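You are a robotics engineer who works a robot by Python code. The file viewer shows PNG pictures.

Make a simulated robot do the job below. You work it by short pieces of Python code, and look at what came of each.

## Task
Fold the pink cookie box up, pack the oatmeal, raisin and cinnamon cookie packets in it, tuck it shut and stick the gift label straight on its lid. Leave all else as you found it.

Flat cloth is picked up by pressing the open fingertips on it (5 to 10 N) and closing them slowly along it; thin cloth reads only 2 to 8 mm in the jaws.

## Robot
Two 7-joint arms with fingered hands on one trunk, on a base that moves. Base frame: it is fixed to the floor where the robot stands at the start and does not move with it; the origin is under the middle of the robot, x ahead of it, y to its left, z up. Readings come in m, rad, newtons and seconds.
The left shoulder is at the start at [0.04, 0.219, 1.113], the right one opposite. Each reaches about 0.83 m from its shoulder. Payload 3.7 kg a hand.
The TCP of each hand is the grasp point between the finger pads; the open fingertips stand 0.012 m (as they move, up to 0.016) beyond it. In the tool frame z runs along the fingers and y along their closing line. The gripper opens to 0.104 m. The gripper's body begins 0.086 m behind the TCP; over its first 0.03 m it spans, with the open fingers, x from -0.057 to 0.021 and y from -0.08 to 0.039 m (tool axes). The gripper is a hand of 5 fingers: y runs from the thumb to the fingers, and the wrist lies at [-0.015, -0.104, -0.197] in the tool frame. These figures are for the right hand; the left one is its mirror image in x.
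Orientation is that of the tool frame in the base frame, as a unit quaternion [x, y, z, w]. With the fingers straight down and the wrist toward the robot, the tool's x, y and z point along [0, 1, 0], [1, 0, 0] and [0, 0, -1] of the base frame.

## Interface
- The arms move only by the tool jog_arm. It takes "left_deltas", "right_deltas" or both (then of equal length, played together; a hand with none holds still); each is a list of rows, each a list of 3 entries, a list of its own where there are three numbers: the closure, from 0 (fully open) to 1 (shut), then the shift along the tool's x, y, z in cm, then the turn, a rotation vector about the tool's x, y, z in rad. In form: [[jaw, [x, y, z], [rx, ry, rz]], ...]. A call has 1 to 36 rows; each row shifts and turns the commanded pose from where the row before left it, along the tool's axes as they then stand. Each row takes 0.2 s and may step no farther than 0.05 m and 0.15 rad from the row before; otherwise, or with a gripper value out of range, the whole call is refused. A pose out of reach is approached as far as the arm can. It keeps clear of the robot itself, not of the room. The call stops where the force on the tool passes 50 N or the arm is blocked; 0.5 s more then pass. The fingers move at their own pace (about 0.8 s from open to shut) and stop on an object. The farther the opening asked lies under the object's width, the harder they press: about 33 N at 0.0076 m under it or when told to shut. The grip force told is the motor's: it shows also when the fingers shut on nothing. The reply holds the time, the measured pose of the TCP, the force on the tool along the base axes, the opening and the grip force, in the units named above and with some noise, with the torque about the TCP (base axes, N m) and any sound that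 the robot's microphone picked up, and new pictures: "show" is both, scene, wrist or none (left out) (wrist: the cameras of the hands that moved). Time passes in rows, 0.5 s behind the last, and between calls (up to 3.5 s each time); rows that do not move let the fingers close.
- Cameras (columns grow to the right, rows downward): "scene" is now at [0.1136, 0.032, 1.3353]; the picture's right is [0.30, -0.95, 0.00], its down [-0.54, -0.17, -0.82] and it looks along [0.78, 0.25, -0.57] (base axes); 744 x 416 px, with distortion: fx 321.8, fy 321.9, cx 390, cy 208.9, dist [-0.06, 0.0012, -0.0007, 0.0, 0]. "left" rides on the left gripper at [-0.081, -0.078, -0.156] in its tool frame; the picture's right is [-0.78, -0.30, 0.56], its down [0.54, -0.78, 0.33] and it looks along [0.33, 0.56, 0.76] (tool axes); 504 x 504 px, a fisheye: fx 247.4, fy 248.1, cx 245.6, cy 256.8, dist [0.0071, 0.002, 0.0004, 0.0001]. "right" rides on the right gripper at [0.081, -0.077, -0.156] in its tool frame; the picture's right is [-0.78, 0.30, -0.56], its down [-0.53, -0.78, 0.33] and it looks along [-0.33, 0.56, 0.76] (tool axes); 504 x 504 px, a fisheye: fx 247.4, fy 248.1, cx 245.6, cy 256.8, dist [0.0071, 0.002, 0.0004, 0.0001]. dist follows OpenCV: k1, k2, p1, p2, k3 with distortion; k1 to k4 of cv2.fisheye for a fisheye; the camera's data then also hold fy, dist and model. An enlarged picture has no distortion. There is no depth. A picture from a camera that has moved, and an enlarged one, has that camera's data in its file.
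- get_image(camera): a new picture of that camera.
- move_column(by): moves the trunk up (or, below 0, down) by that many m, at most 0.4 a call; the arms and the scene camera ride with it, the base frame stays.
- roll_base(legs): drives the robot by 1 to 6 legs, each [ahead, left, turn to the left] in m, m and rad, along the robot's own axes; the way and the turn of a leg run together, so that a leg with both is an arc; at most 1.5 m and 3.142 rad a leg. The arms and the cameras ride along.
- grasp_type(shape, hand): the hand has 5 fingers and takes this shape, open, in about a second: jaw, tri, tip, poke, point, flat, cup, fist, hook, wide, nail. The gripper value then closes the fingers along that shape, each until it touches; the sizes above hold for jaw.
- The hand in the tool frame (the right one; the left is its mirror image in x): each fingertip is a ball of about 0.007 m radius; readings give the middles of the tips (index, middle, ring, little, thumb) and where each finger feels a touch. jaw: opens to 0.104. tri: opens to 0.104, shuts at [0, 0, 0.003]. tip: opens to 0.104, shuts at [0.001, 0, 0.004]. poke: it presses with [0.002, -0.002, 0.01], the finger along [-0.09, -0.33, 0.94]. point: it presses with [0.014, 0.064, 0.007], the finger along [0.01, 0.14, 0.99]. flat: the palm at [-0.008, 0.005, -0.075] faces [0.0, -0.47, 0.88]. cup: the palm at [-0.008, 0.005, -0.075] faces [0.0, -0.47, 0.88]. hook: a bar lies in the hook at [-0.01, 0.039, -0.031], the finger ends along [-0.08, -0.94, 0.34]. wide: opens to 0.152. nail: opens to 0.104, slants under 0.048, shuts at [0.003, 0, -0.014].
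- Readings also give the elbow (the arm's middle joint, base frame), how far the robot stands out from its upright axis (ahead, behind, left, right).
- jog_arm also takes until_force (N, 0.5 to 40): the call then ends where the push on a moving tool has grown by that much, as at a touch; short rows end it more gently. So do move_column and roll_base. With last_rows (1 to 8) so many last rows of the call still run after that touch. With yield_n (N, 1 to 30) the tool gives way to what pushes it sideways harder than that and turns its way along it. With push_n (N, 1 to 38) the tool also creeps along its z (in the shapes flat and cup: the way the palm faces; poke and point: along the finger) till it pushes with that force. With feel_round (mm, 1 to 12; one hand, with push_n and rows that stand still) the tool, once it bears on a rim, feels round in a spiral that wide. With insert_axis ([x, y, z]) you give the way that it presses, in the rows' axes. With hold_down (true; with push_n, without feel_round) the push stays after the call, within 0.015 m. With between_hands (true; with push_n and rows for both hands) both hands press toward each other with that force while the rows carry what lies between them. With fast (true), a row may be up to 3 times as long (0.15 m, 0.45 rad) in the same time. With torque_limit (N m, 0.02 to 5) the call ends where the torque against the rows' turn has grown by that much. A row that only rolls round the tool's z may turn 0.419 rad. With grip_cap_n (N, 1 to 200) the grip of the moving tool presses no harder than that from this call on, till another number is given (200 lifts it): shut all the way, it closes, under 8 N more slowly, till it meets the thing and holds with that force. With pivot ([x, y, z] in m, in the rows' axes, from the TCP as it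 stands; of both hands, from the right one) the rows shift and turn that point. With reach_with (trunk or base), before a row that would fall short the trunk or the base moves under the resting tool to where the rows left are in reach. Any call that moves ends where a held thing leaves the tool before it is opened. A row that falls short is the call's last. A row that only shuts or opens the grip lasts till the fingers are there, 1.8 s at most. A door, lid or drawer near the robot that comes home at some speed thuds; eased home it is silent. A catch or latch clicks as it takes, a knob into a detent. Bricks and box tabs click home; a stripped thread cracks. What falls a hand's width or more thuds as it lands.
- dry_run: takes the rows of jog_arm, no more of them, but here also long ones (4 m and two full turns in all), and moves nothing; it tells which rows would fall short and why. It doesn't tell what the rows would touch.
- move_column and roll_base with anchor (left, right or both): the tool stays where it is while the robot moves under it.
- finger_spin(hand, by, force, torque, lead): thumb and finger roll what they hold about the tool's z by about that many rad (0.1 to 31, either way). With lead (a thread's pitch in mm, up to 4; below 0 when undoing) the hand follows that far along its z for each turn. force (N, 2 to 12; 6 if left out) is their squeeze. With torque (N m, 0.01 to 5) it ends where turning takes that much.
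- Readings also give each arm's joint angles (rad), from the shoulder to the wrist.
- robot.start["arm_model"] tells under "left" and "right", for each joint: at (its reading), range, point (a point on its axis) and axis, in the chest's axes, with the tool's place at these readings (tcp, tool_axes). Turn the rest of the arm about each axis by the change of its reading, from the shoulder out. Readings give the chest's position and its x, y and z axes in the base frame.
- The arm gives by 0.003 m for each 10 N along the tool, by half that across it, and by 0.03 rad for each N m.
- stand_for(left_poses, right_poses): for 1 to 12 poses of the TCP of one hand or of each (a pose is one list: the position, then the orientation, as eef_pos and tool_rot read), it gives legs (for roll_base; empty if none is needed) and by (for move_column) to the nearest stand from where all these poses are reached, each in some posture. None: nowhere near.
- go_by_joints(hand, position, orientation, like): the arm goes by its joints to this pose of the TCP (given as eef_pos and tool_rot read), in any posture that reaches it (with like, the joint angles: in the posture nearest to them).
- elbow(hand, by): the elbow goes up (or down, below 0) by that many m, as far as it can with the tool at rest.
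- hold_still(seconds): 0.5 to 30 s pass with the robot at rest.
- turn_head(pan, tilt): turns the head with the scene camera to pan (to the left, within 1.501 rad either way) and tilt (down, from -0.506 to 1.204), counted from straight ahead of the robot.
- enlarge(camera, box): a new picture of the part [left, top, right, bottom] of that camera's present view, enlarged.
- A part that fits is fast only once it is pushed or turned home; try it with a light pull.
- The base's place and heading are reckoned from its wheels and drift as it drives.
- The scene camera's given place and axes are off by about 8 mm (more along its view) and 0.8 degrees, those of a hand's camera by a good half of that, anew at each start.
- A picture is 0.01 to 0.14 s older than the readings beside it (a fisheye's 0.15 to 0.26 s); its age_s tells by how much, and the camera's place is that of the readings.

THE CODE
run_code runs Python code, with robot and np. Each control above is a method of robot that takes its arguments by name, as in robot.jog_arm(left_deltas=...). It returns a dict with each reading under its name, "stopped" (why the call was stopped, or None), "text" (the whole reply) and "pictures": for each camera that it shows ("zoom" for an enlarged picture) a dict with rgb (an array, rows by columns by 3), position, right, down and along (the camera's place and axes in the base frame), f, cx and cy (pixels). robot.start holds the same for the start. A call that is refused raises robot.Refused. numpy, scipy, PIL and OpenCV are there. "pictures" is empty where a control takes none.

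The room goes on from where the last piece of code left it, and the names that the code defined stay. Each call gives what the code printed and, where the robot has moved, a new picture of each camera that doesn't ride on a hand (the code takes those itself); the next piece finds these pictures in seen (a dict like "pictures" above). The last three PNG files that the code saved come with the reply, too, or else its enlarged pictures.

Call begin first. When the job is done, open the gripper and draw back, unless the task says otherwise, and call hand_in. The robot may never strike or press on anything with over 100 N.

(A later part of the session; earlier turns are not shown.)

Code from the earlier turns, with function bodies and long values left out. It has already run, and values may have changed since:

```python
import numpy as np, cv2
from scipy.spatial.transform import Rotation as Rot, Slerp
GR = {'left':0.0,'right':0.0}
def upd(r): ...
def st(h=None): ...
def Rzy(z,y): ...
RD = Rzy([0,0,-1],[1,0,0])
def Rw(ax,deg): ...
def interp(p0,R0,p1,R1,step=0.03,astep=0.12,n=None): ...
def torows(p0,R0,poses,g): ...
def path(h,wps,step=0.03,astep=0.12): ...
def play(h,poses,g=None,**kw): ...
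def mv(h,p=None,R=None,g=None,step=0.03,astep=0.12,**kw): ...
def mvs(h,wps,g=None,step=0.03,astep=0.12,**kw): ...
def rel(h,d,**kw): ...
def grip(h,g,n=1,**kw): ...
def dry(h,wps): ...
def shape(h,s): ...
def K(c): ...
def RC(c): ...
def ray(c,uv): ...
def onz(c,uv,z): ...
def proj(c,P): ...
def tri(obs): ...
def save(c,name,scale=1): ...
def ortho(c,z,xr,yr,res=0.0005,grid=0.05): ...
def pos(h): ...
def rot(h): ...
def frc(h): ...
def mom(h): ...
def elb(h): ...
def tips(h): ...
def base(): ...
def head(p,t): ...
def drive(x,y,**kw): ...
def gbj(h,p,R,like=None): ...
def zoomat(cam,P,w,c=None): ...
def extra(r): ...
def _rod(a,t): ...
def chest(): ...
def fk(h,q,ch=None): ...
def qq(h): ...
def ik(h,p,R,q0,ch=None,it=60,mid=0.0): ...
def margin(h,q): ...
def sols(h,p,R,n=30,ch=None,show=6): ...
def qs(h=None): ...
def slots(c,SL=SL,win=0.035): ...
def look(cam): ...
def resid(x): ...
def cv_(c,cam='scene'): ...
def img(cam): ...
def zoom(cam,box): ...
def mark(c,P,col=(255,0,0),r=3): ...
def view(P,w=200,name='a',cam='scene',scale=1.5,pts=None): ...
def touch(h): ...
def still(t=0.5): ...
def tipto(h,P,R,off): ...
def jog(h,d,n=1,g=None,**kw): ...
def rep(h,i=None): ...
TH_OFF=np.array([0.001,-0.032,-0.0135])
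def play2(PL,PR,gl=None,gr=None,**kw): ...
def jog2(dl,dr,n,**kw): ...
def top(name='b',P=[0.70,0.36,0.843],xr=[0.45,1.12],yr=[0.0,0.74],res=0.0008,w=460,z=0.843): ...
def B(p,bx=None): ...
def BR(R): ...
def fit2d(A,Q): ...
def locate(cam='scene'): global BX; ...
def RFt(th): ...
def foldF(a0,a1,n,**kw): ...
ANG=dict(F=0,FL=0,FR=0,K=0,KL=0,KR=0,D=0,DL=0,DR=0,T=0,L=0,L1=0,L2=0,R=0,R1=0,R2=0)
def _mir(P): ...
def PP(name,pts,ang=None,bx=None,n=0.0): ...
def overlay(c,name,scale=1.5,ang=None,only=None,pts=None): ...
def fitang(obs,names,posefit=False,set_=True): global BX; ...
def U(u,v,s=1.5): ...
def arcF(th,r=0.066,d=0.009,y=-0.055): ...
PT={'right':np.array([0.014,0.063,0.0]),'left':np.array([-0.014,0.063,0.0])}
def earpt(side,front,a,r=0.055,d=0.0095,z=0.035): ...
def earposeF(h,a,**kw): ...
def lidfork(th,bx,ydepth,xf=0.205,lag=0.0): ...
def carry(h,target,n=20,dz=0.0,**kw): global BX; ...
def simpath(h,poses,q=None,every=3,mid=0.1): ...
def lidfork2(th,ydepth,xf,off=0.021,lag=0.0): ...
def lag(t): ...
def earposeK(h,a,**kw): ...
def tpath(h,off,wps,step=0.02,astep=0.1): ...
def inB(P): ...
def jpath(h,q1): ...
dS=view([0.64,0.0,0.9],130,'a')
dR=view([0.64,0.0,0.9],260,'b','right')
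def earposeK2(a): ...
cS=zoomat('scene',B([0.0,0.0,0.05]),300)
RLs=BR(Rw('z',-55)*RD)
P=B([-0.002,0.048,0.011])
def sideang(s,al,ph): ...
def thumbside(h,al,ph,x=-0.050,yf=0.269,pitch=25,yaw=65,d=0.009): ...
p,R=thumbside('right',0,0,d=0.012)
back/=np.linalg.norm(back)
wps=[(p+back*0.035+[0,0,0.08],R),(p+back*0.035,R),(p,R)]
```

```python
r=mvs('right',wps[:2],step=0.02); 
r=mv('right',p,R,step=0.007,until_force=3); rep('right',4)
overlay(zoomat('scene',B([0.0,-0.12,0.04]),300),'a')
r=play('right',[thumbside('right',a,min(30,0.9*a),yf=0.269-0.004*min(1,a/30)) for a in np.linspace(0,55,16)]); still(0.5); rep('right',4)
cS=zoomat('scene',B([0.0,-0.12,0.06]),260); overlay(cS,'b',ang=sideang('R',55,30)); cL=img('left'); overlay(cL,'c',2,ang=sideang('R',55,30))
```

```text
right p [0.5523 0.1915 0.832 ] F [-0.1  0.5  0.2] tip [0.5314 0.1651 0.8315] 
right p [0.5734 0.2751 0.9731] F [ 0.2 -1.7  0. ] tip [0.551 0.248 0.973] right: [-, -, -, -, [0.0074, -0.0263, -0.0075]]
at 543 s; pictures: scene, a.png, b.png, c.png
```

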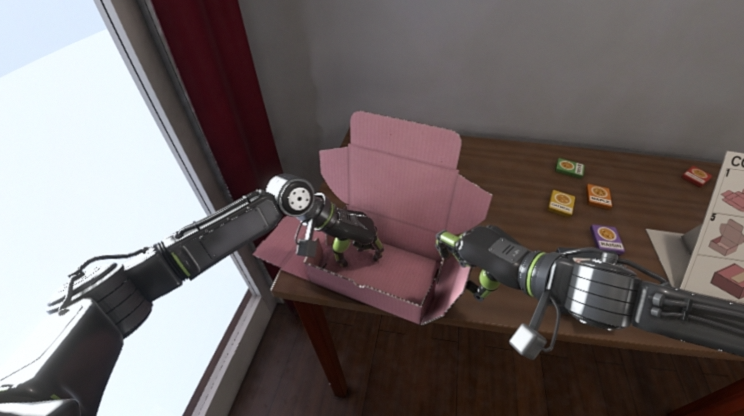

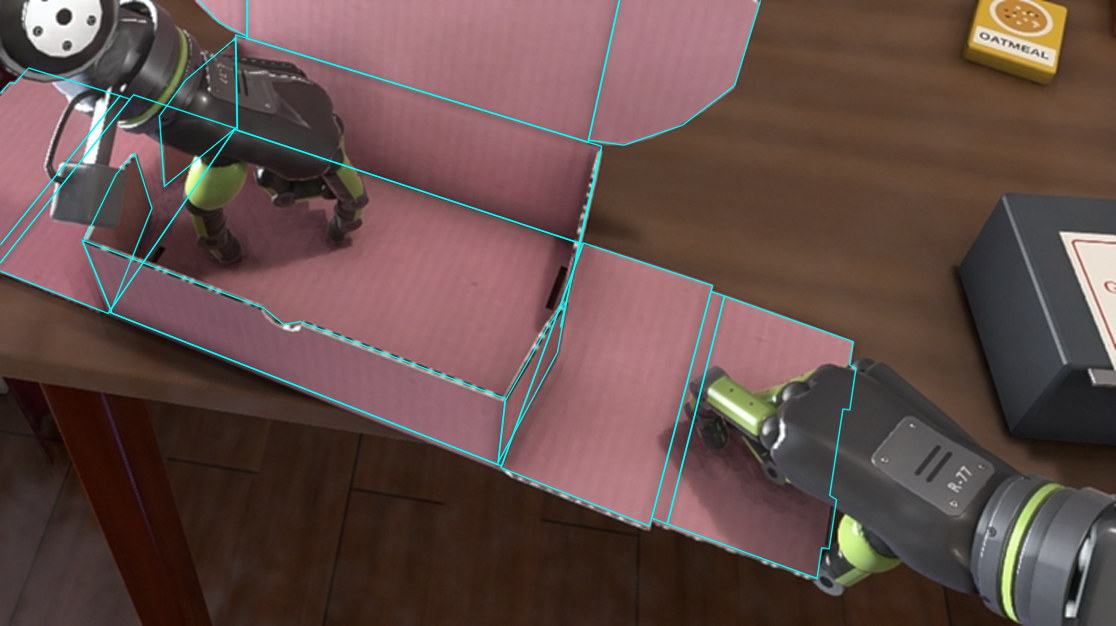

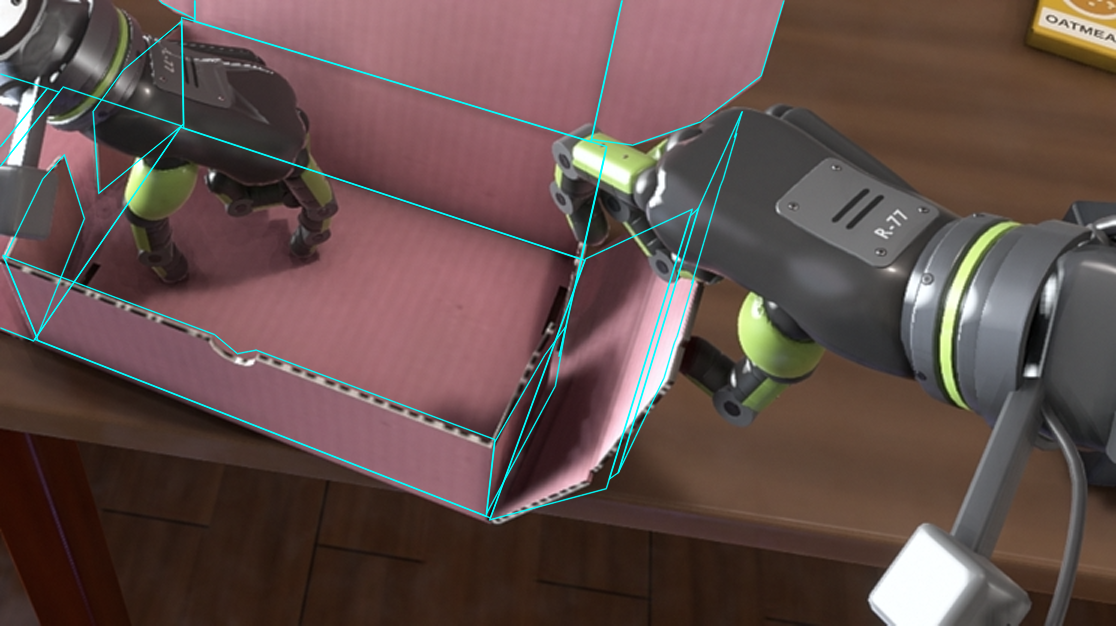

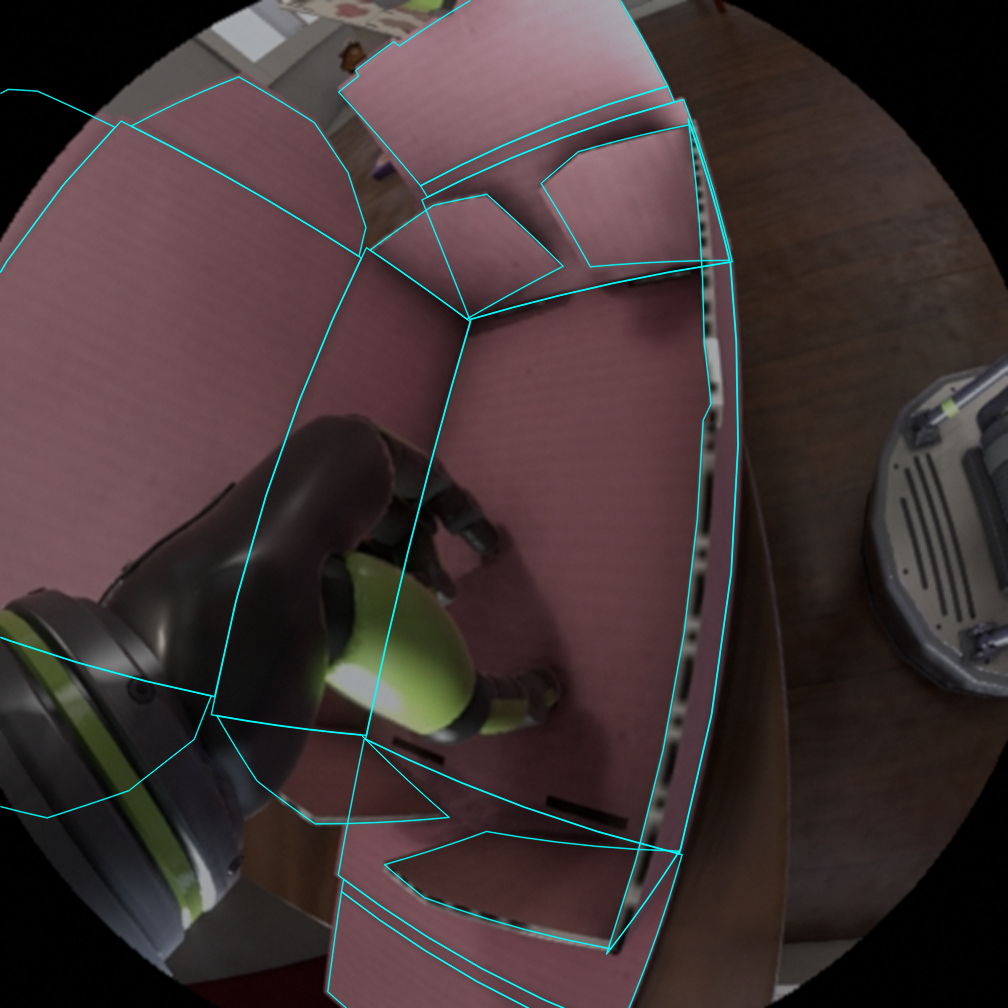

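```python
seq=[(a,np.interp(a,[55,90],[30,22])) for a in np.linspace(59,90,9)]
r=play('right',[thumbside('right',a,f,yf=0.265,pitch=np.interp(a,[55,90],[25,18])) for a,f in seq]); still(0.5); rep('right',4)
overlay(zoomat('scene',B([0.0,-0.1,0.08]),230),'a',ang={**sideang('R',90,22),'FR':90,'KR':90})
r=play('right',[thumbside('right',90,f,yf=0.265,pitch=np.interp(f,[22,60],[18,10])) for f in np.linspace(28,62,7)]); still(0.5); rep('right',4); rep('left')
an={**sideang('R',90,62),'FR':90,'KR':90}
cS=zoomat('scene',B([0.0,-0.1,0.08]),230); overlay(cS,'b',ang=an); cL=img('left'); overlay(cL,'c',2,ang=an)
```

```text
right p [0.5879 0.3545 0.9827] F [-0.8 -2.3  1. ] tip [0.5671 0.3283 0.9868] right: [-, -, -, -, [0.0071, -0.0261, -0.0064]]
right p [0.5955 0.3852 0.9539] F [-0.7 -0.8  1.1] tip [0.5753 0.3597 0.9625] right: [-, -, -, -, [0.0072, -0.0274, -0.0081]]
left p [0.6502 0.4608 0.8548] F [-2.1  0.6 23.7] tip [[0.6634, 0.4301, 0.8511], [0.6374, 0.4922, 0.8515]] left: [[-0.003, 0.0366, 0.0116], -, -, -, [-0.0034, -0.0378, 0.0105]]
at 548 s; pictures: scene, a.png, b.png, c.png
```

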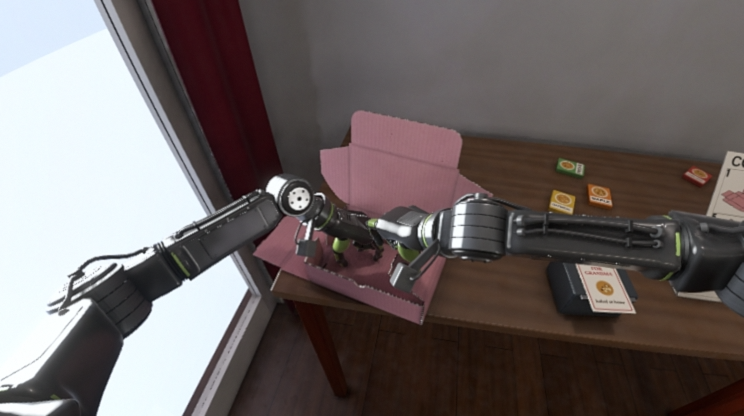

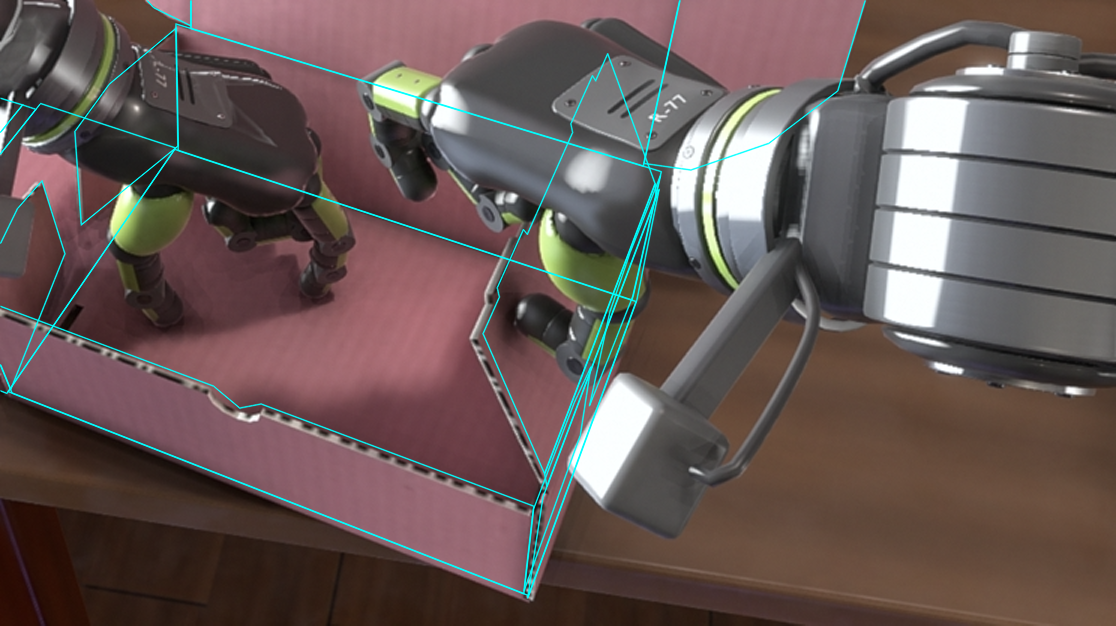

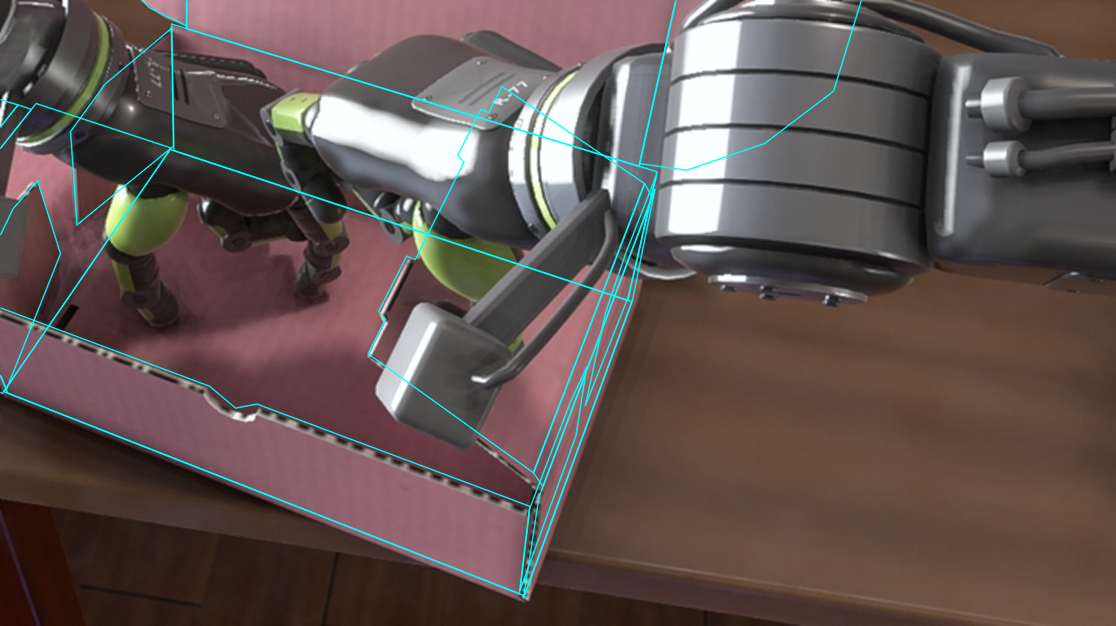

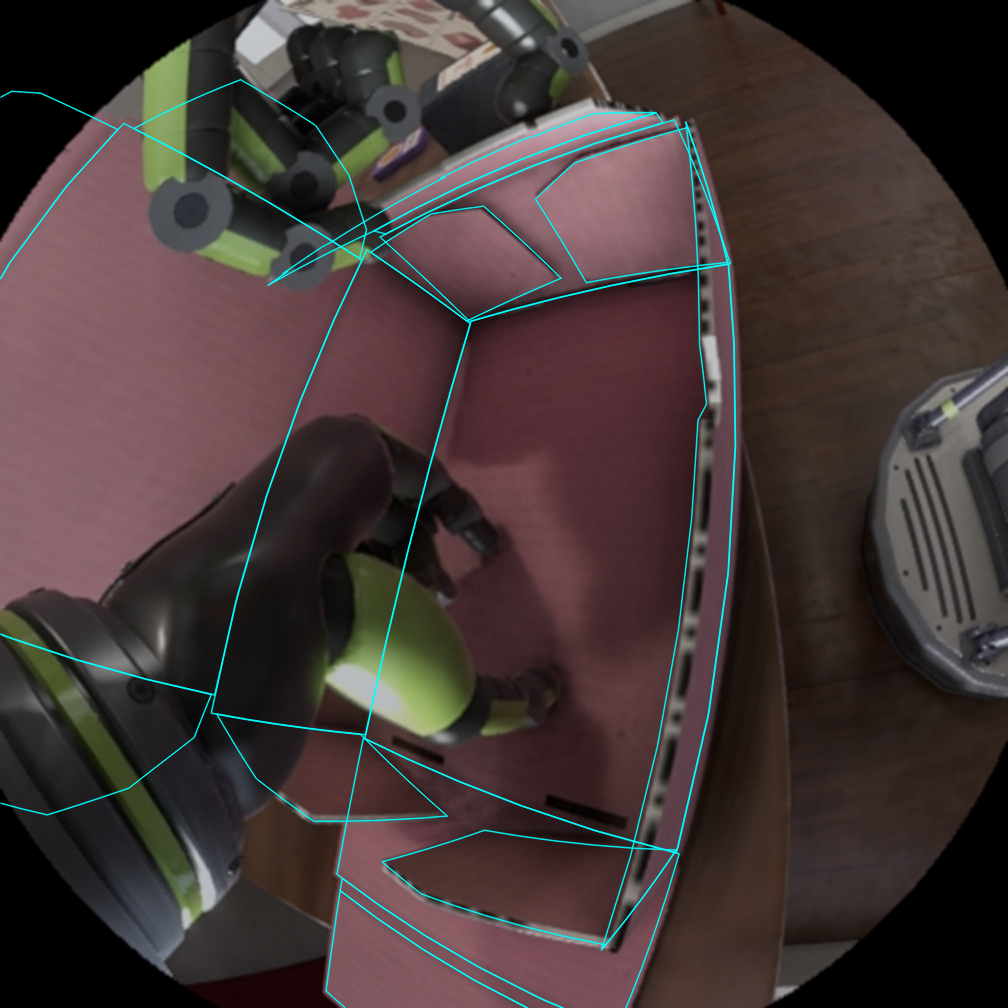

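```python
seq=[(90,45),(90,30),(84,22),(76,18),(68,14),(60,10),(52,8),(45,8)]
r=play('right',[thumbside('right',a,f,yf=0.262,pitch=18) for a,f in seq]); rep('right',4)
r=jog('right',[0,0,0.04],2)
cL=img('left'); overlay(cL,'a',2,ang=sideang('R',58,15)); cS=zoomat('scene',B([0.0,-0.12,0.08]),230); overlay(cS,'b',ang=sideang('R',58,15))
```

```text
right p [0.5616 0.2366 0.9417] F [0.1 0.4 0.4] tip [0.5406 0.2105 0.9457] right: [-, -, [-0.0265, 0.0007, -0.0308], -, -]
at 553 s; pictures: scene, a.png, b.png
```

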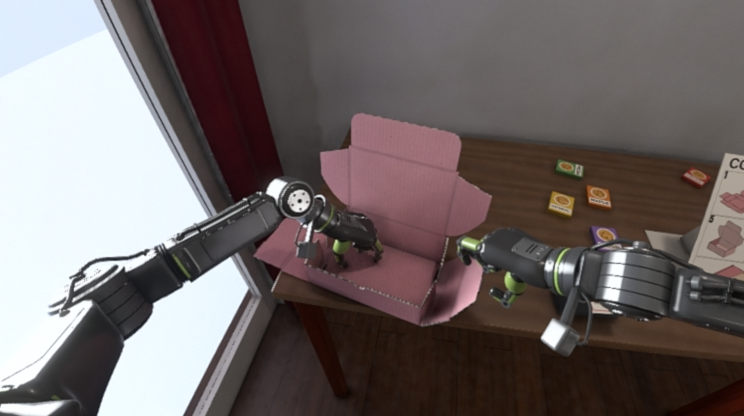

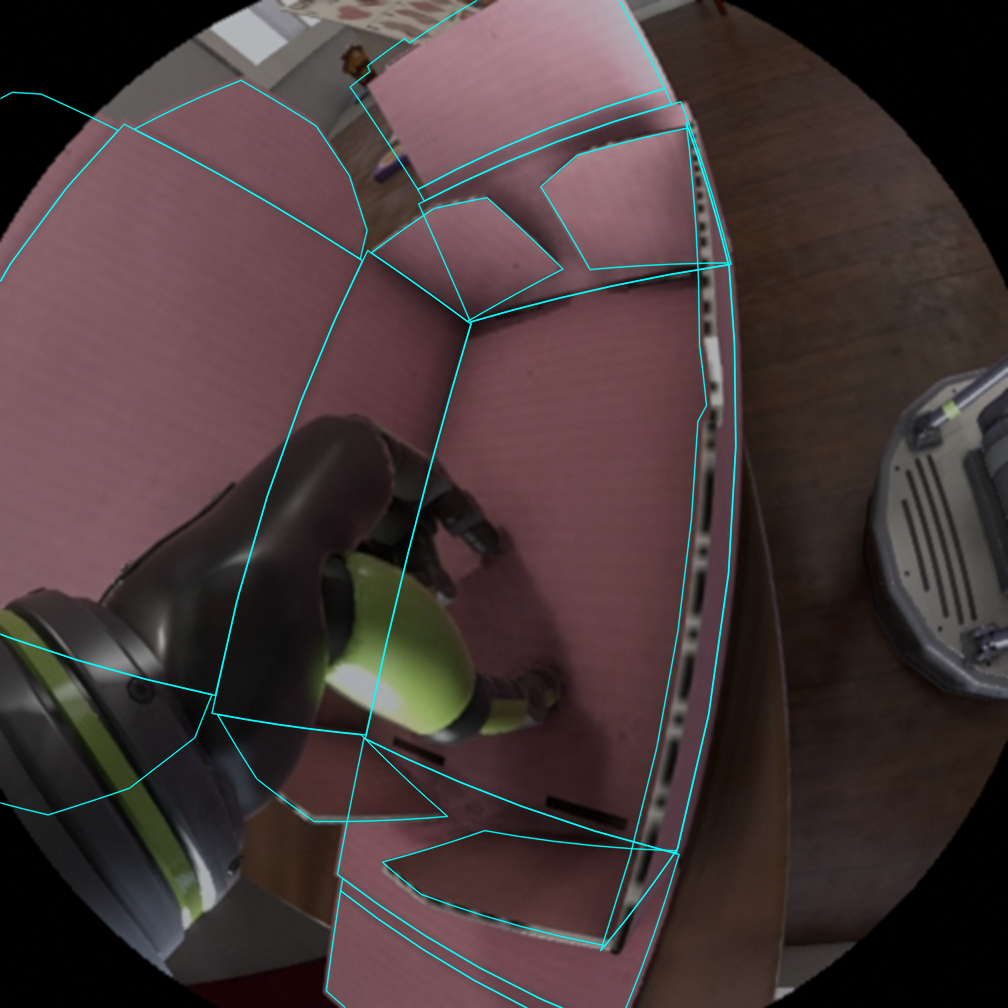

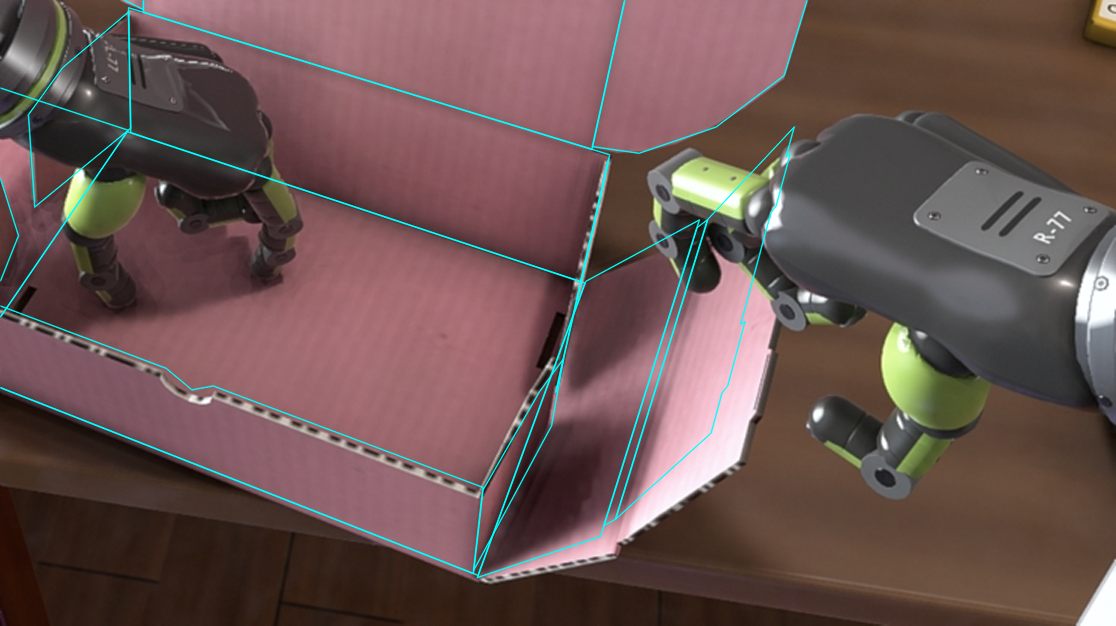

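```python
ANG.update(sideang('R',55,10))
fitang([(cS,U(616,556),'R',(-0.0775,-0.199)),(cS,U(742,464),'R2',(-0.071,-0.2805)),(cL,U(369,92,2),'R2',(0.071,-0.2805))],['R','R2'])
def rollpose(h,al,ph,x=-0.008,s=0.052,tw=0.0):
    """returns TCP, R, closure. u = inward from the outer wall"""
    sg=-1 if h=='right' else 1
    a=np.radians(al); top_=np.array([-0.079*np.cos(a),0.079*np.sin(a)-0.0015])
    e1=np.radians(al-90+min(ph,180)/2); H=top_+0.0060*np.array([np.sin(e1),np.cos(e1)])
    e=np.radians(al-90+ph); d=np.array([np.sin(e),np.cos(e)]); no=np.array([-np.cos(e),np.sin(e)])
    f=H+s*d+0.009*no
    t=np.array([-0.0100+tw,np.interp(ph,[60,90,135,180],[0.066,0.060,0.046,0.030])])
    if al<90 or ph<60:
        t2=f-0.072*np.array([np.cos(np.radians(39)),np.sin(np.radians(39))])
        if t2[0]<t[0]: t=t2
        else: t=np.array([t[0],t2[1]])
    v=f-t; D=np.linalg.norm(v); pitch=np.degrees(np.arctan2(v[1],v[0])); m=(f+t)/2
    R=BR(Rw('z',-sg*90)*Rw('y',-pitch)*RD)
    P=B([x,sg*(0.120-m[0]),m[1]])-R.apply([0,0,0.003])
    return P,R,float(np.clip(1-(D-0.0145)/0.104,0,1)),pitch
def rollplay(h,seq,**kw):
    ps=[rollpose(h,a,f,**kw) for a,f in seq]; g=GR[h]; gs=[]
    for p in ps:
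        if abs(p[2]-g)>=0.031: g=p[2]
        gs.append(g)
    poses=[];gg=[];p0,R0=pos(h),rot(h)
    for p,g in zip(ps,gs):
        seg=interp(p0,R0,p[0],p[1],0.012,0.1); poses+=seg; gg+=[g]*len(seg); p0,R0=p[0],p[1]
    return play(h,poses,gg)
for a,f in [(45,10),(60,15),(90,30),(90,45),(90,60),(90,90),(90,120),(90,150),(90,180)]:
    P,R,g,pt=rollpose('right',a,f); print(a,f,inB(P),'g %.2f pitch %.0f'%(g,pt))
r=jog('right',[0,-0.02,0.05],3)
shape('right','jaw'); P,R,g,_=rollpose('right',42,10); grip('right',g)
Pa=P+BR(Rot.identity()).apply([0,-0.01,0.07])
print(dry('right',[(Pa,R),(P,R)]+[rollpose('right',a,f)[:2] for a,f in [(90,30),(90,90),(90,135),(90,180)]]).split('\n')[0])
r=mvs('right',[(Pa,R)]); print(inB(tips('right'))); qs('right')
overlay(zoomat('scene',B([0.0,-0.2,0.1]),300),'a')
```

```text
{'R': 49.1, 'R2': 18.1} box [0.6372 0.4165] yaw -12.3 res mm [2.8 1.6 3.3]
45 10 [-0.008  -0.2468  0.0761] g 0.45 pitch 39
60 15 [-0.008  -0.2138  0.1   ] g 0.45 pitch 39
90 30 [-0.008  -0.1301  0.1125] g 0.45 pitch 39
90 45 [-0.008  -0.1172  0.1059] g 0.45 pitch 39
90 60 [-0.008  -0.1053  0.0934] g 0.43 pitch 43
90 90 [-0.008  -0.0981  0.0781] g 0.44 pitch 25
90 120 [-0.008  -0.0982  0.0594] g 0.51 pitch 10
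90 150 [-0.008  -0.1051  0.0426] g 0.66 pitch -2
90 180 [-0.008  -0.117   0.0307] g 0.90 pitch -10
every row is in reach
[[-0.0148 -0.234   0.1588]
 [ 0.002  -0.2329  0.16  ]
 [ 0.0179 -0.2358  0.1631]
 [ 0.0338 -0.2421  0.1727]
 [-0.0095 -0.2901  0.1143]]
right [ 0.913  1.196 -1.236  1.81   2.724 -0.703 -1.621] elbow [ 0.2988 -0.193   1.14  ]
at 558 s; pictures: scene, a.png
```

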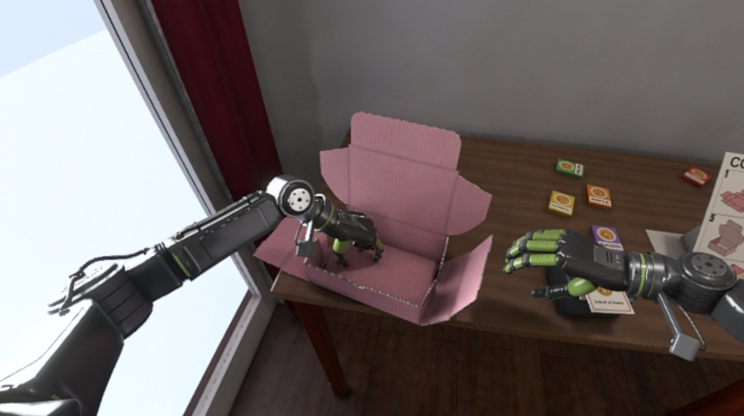

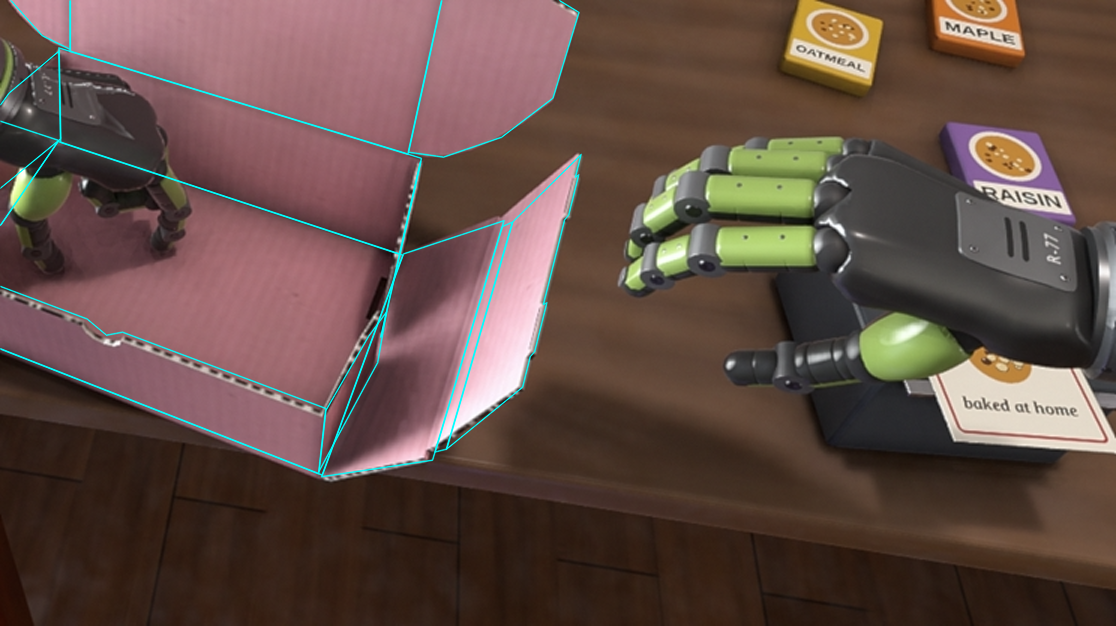

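```python
P,R,g,_=rollpose('right',54,12)
r=mv('right',P+BR(Rot.identity()).apply([0,-0.018,0.003]),R,step=0.015); print(inB(tips('right'))[[1,4]])
r=rollplay('right',[(54,14),(62,16),(70,18),(80,20),(90,22),(90,35),(90,48),(90,60)]); rep('right')
overlay(img('left'),'a',2,ang={**sideang('R',90,60),'FR':90,'KR':90})
r=rollplay('right',[(90,f) for f in (70,80,90,100)]); still(0.5); rep('right')
an={**sideang('R',90,100),'FR':90,'KR':90}
overlay(img('left'),'b',2,ang=an); overlay(img('right'),'c',2,ang=an)
```

```text
[[ 0.0022 -0.2138  0.1128]
 [-0.0092 -0.2711  0.0673]]
right p [0.6079 0.3127 0.936 ] F [-0.8 -2.1  1.6] tip [[0.6076, 0.3432, 0.9582], [0.6034, 0.2884, 0.9089]] right: [-, [-0.0087, 0.0357, 0.0119], -, -, -]
right p [0.6092 0.325  0.9166] F [-0.  -1.3  2.8] tip [[0.6105, 0.3617, 0.9252], [0.6025, 0.2923, 0.9016]] right: [-, [-0.0113, 0.0362, 0.0127], -, -, -]
at 565 s; pictures: scene, a.png, b.png, c.png
```

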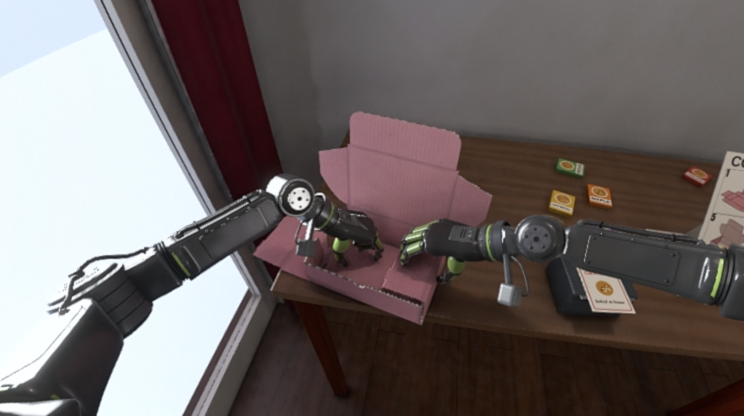

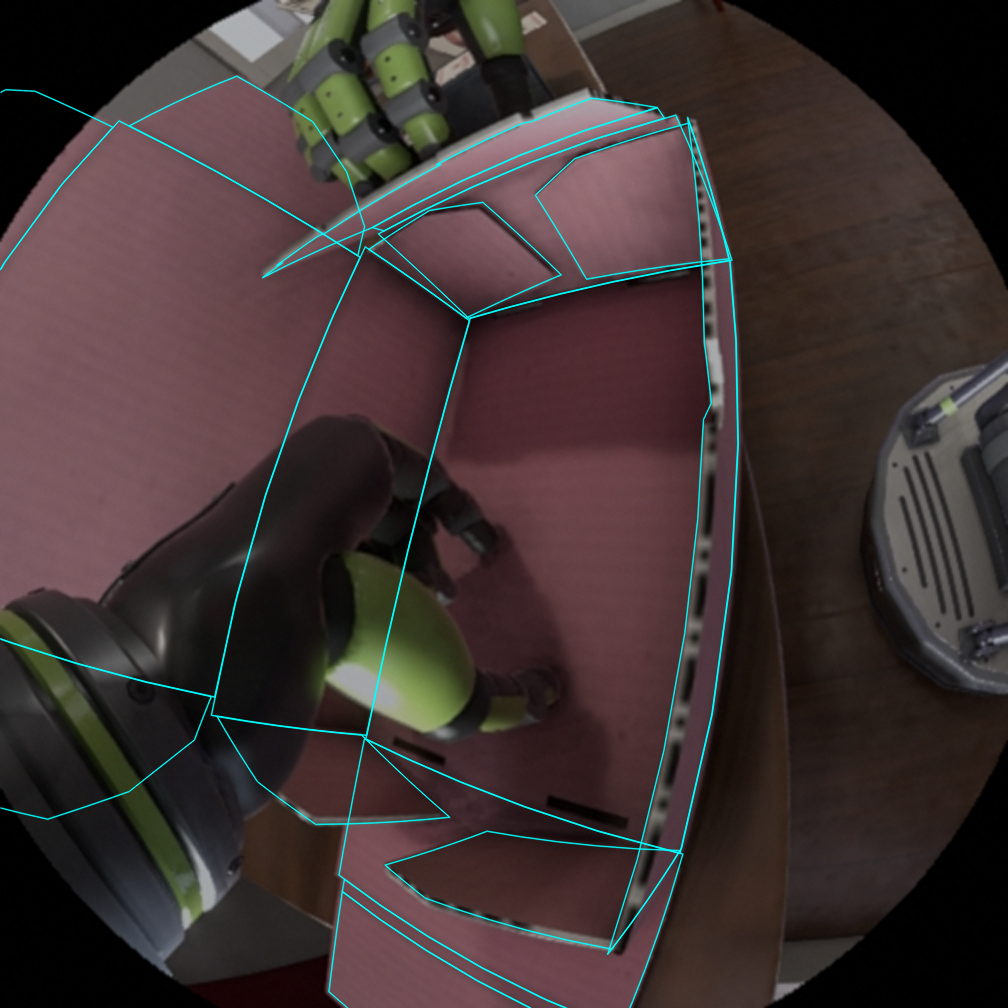

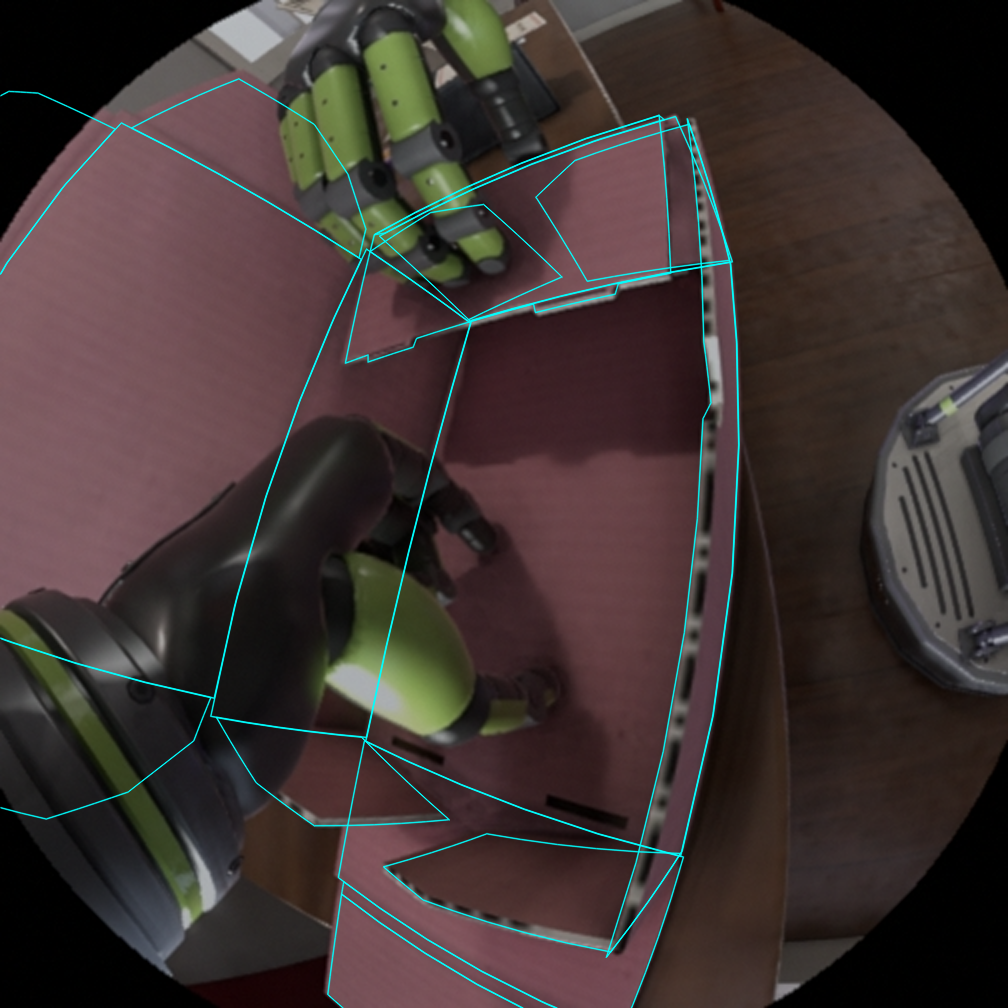

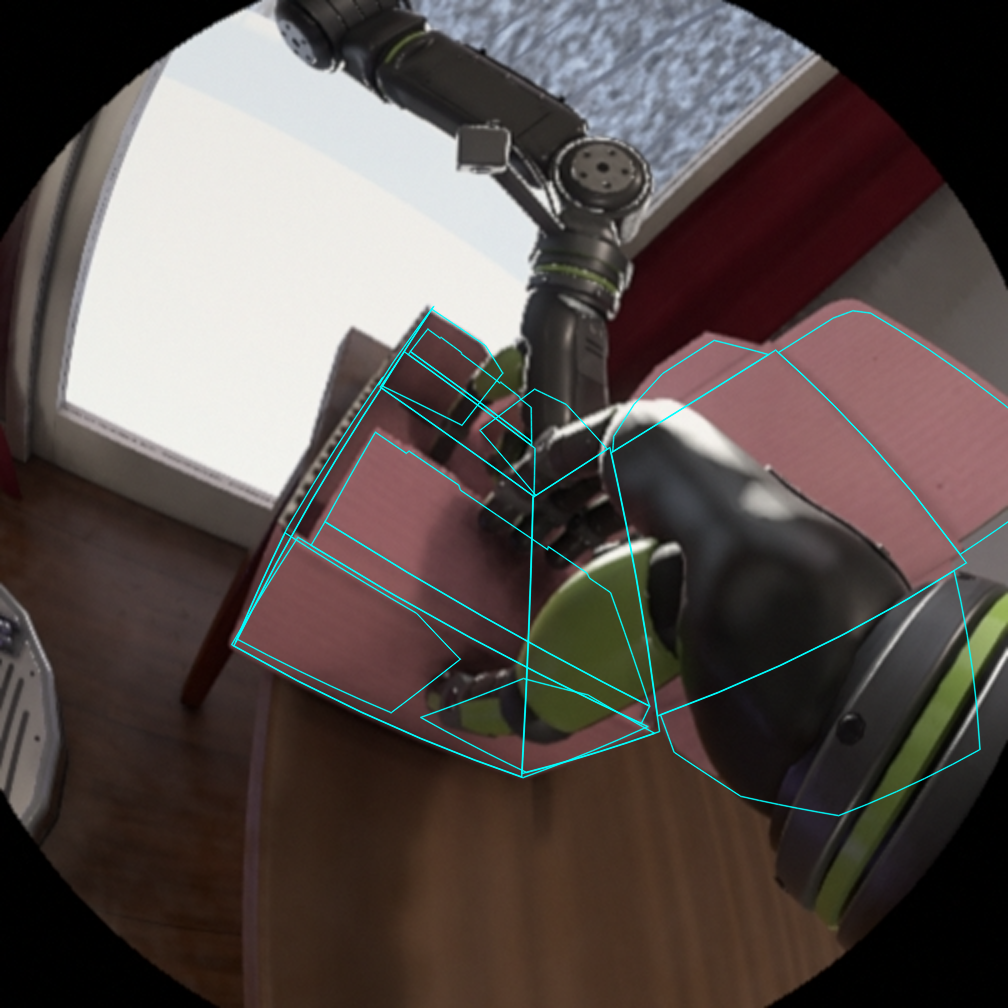

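```python
r=rollplay('right',[(90,f) for f in (110,120,130)]); extra(r); rep('right')
r=rollplay('right',[(90,f) for f in (140,150)]); extra(r); still(0.5); rep('right'); st('right'); print(inB(tips('right')))
an={**sideang('R',90,150),'FR':90,'KR':90}
overlay(img('left'),'b',2,ang=an); overlay(zoomat('scene',B([0.0,-0.1,0.05]),180),'a',ang=an)
```

```text
| right joints allow a turn about the tool's z of: [0.0, -2.618]
right p [0.608  0.3205 0.893 ] F [ 0.9 -0.3  2.3] tip [[0.6089, 0.3514, 0.8917], [0.6013, 0.2935, 0.8878]] right: [[0.0058, 0.0255, 0.0076], [-0.0134, 0.0271, 0.0095], [-0.0267, 0.0223, 0.0055], -, [-0.0005, -0.0224, 0.0032]]
  | right joints allow a turn about the tool's z of: [0.0, -2.443]
right p [0.6062 0.3153 0.8894] F [-0.6  0.2  2.6] tip [[0.6052, 0.3388, 0.8838], [0.6008, 0.293, 0.8876]] right: [[0.0051, 0.0188, 0.0072], [-0.0111, 0.0186, 0.0079], -, -, [-0.0003, -0.0173, 0.0016]]
right p [0.6062 0.3153 0.8894] x [-0.98  0.21  0.  ] y [ 0.21  0.98 -0.04] z [-0.01 -0.04 -1.  ] F [-0.5893  0.1506  2.6   ] gap 0.0332 gf 1.2 jaw
[[-0.0147 -0.0827  0.0408]
 [ 0.0021 -0.0818  0.0415]
 [ 0.018  -0.083   0.0459]
 [ 0.0343 -0.0836  0.0578]
 [-0.0092 -0.1284  0.0446]]
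at 568 s; pictures: scene, b.png, a.png
```

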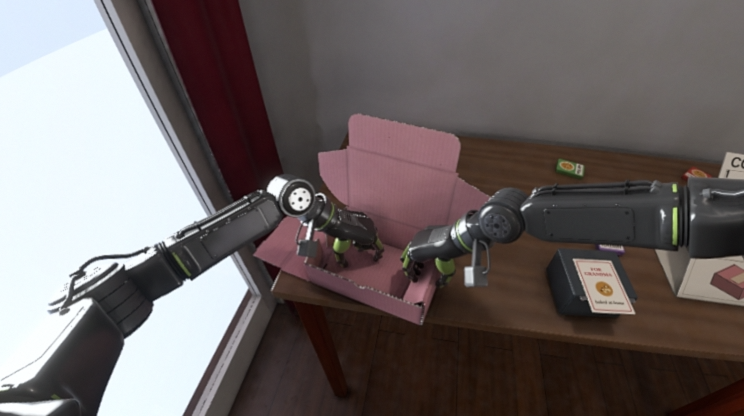

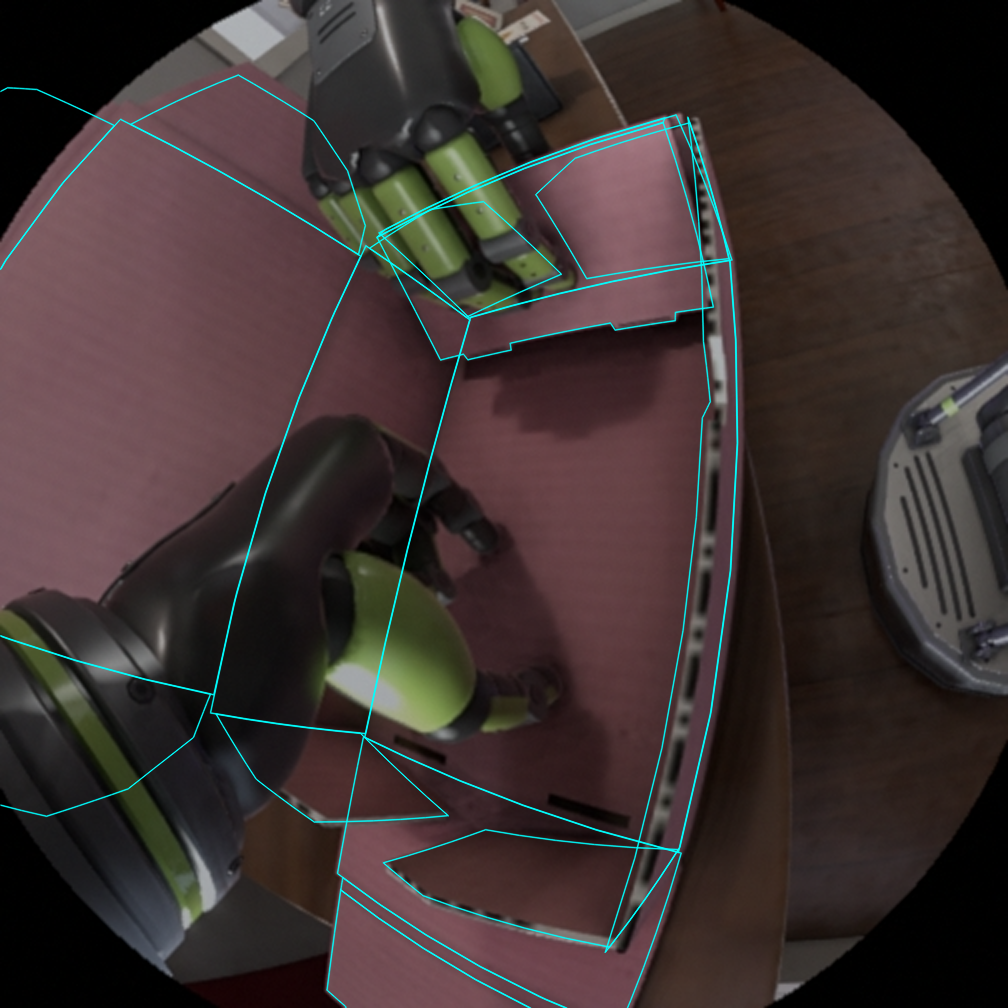

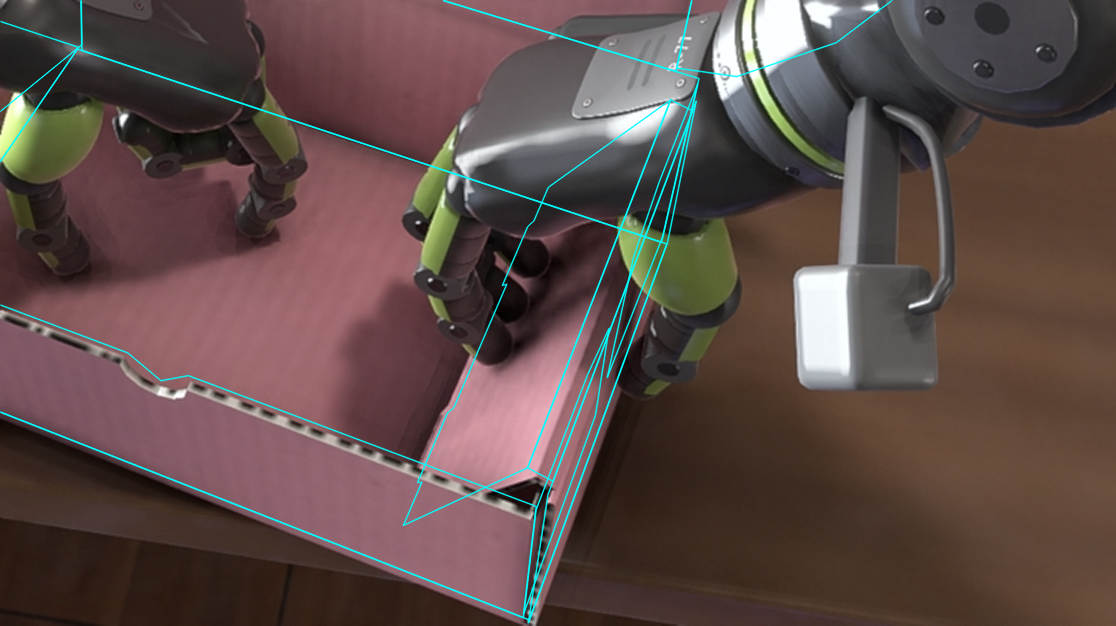

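```python
qs('right')
r=rollplay('right',[(90,f) for f in (158,165,172)]); extra(r); still(0.5); rep('right'); st('right'); print(inB(tips('right'))[[0,1,4]])
r=rollplay('right',[(90,180)]); extra(r); r=still(0.5); extra(r); rep('right'); st('right'); print(inB(tips('right'))[[0,1,4]])
an={**sideang('R',90,180),'FR':90,'KR':90}
view(B([0,-0.114,0.02]),200,'a','left')
r=grip('right',1.0,n=3,grip_cap_n=15); extra(r); rep('right'); st('right'); print(inB(tips('right'))[[0,1,4]])
view(B([0,-0.114,0.02]),200,'b','left')
```

```text
right [ 1.66   0.412 -2.108  1.606  1.868 -0.482 -0.346] elbow [ 0.4885 -0.0091  1.2299]
  | right joints allow a turn about the tool's z of: [0.0, -1.745]
right p [0.6054 0.31   0.8837] F [ 0.1  1.3 13.1] tip [[0.6032, 0.3289, 0.8782], [0.6017, 0.2928, 0.8845]] right: [[0.0063, 0.0143, 0.0052], [-0.0125, 0.0174, 0.0094], -, -, [0.0, -0.0126, 0.0011]]
right p [0.6054 0.31   0.8837] x [-0.98  0.22 -0.01] y [ 0.22  0.97 -0.15] z [-0.02 -0.15 -0.99] F [ 0.1183  1.2594 13.1   ] gap 0.0291 gf 15.0 jaw
[[-0.0146 -0.0929  0.0352]
 [ 0.0025 -0.0908  0.0346]
 [-0.0083 -0.1284  0.0415]]
  | right joints allow a turn about the tool's z of: [0.0, -1.571]
right p [0.6061 0.3116 0.8791] F [ 0.1  7.5 24.2] tip [[0.605, 0.3294, 0.8735], [0.6025, 0.2944, 0.8801]] right: [[0.0054, 0.0146, 0.0048], [-0.0133, 0.0175, 0.0098], [-0.027, 0.0142, 0.0021], -, [0.0002, -0.012, 0.0005]]
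right p [0.6061 0.3116 0.8791] x [-0.98  0.21 -0.  ] y [ 0.21  0.96 -0.16] z [-0.03 -0.16 -0.99] F [ 0.1311  7.4835 24.2   ] gap 0.0294 gf 14.8 jaw
[[-0.0129 -0.092   0.0305]
 [ 0.0027 -0.0901  0.0302]
 [-0.0079 -0.1267  0.0371]]
  | right joints allow a turn about the tool's z of: [0.0, -1.571]
right p [0.6062 0.3116 0.8791] F [-0.2  6.9 23.8] tip [[0.605, 0.3293, 0.8735], [0.602, 0.2942, 0.8799]] right: [[0.0056, 0.0151, 0.0054], [-0.0117, 0.0187, 0.01], [-0.0262, 0.0134, 0.0016], -, [-0.0001, -0.0122, 0.001]]
right p [0.6062 0.3116 0.8791] x [-0.98  0.21 -0.  ] y [ 0.21  0.96 -0.16] z [-0.03 -0.16 -0.99] F [-0.2429  6.8834 23.8   ] gap 0.0294 gf 15.7 jaw
[[-0.0129 -0.092   0.0305]
 [ 0.0027 -0.0901  0.0302]
 [-0.0083 -0.127   0.0369]]
at 572 s; pictures: scene, a.png, b.png
```

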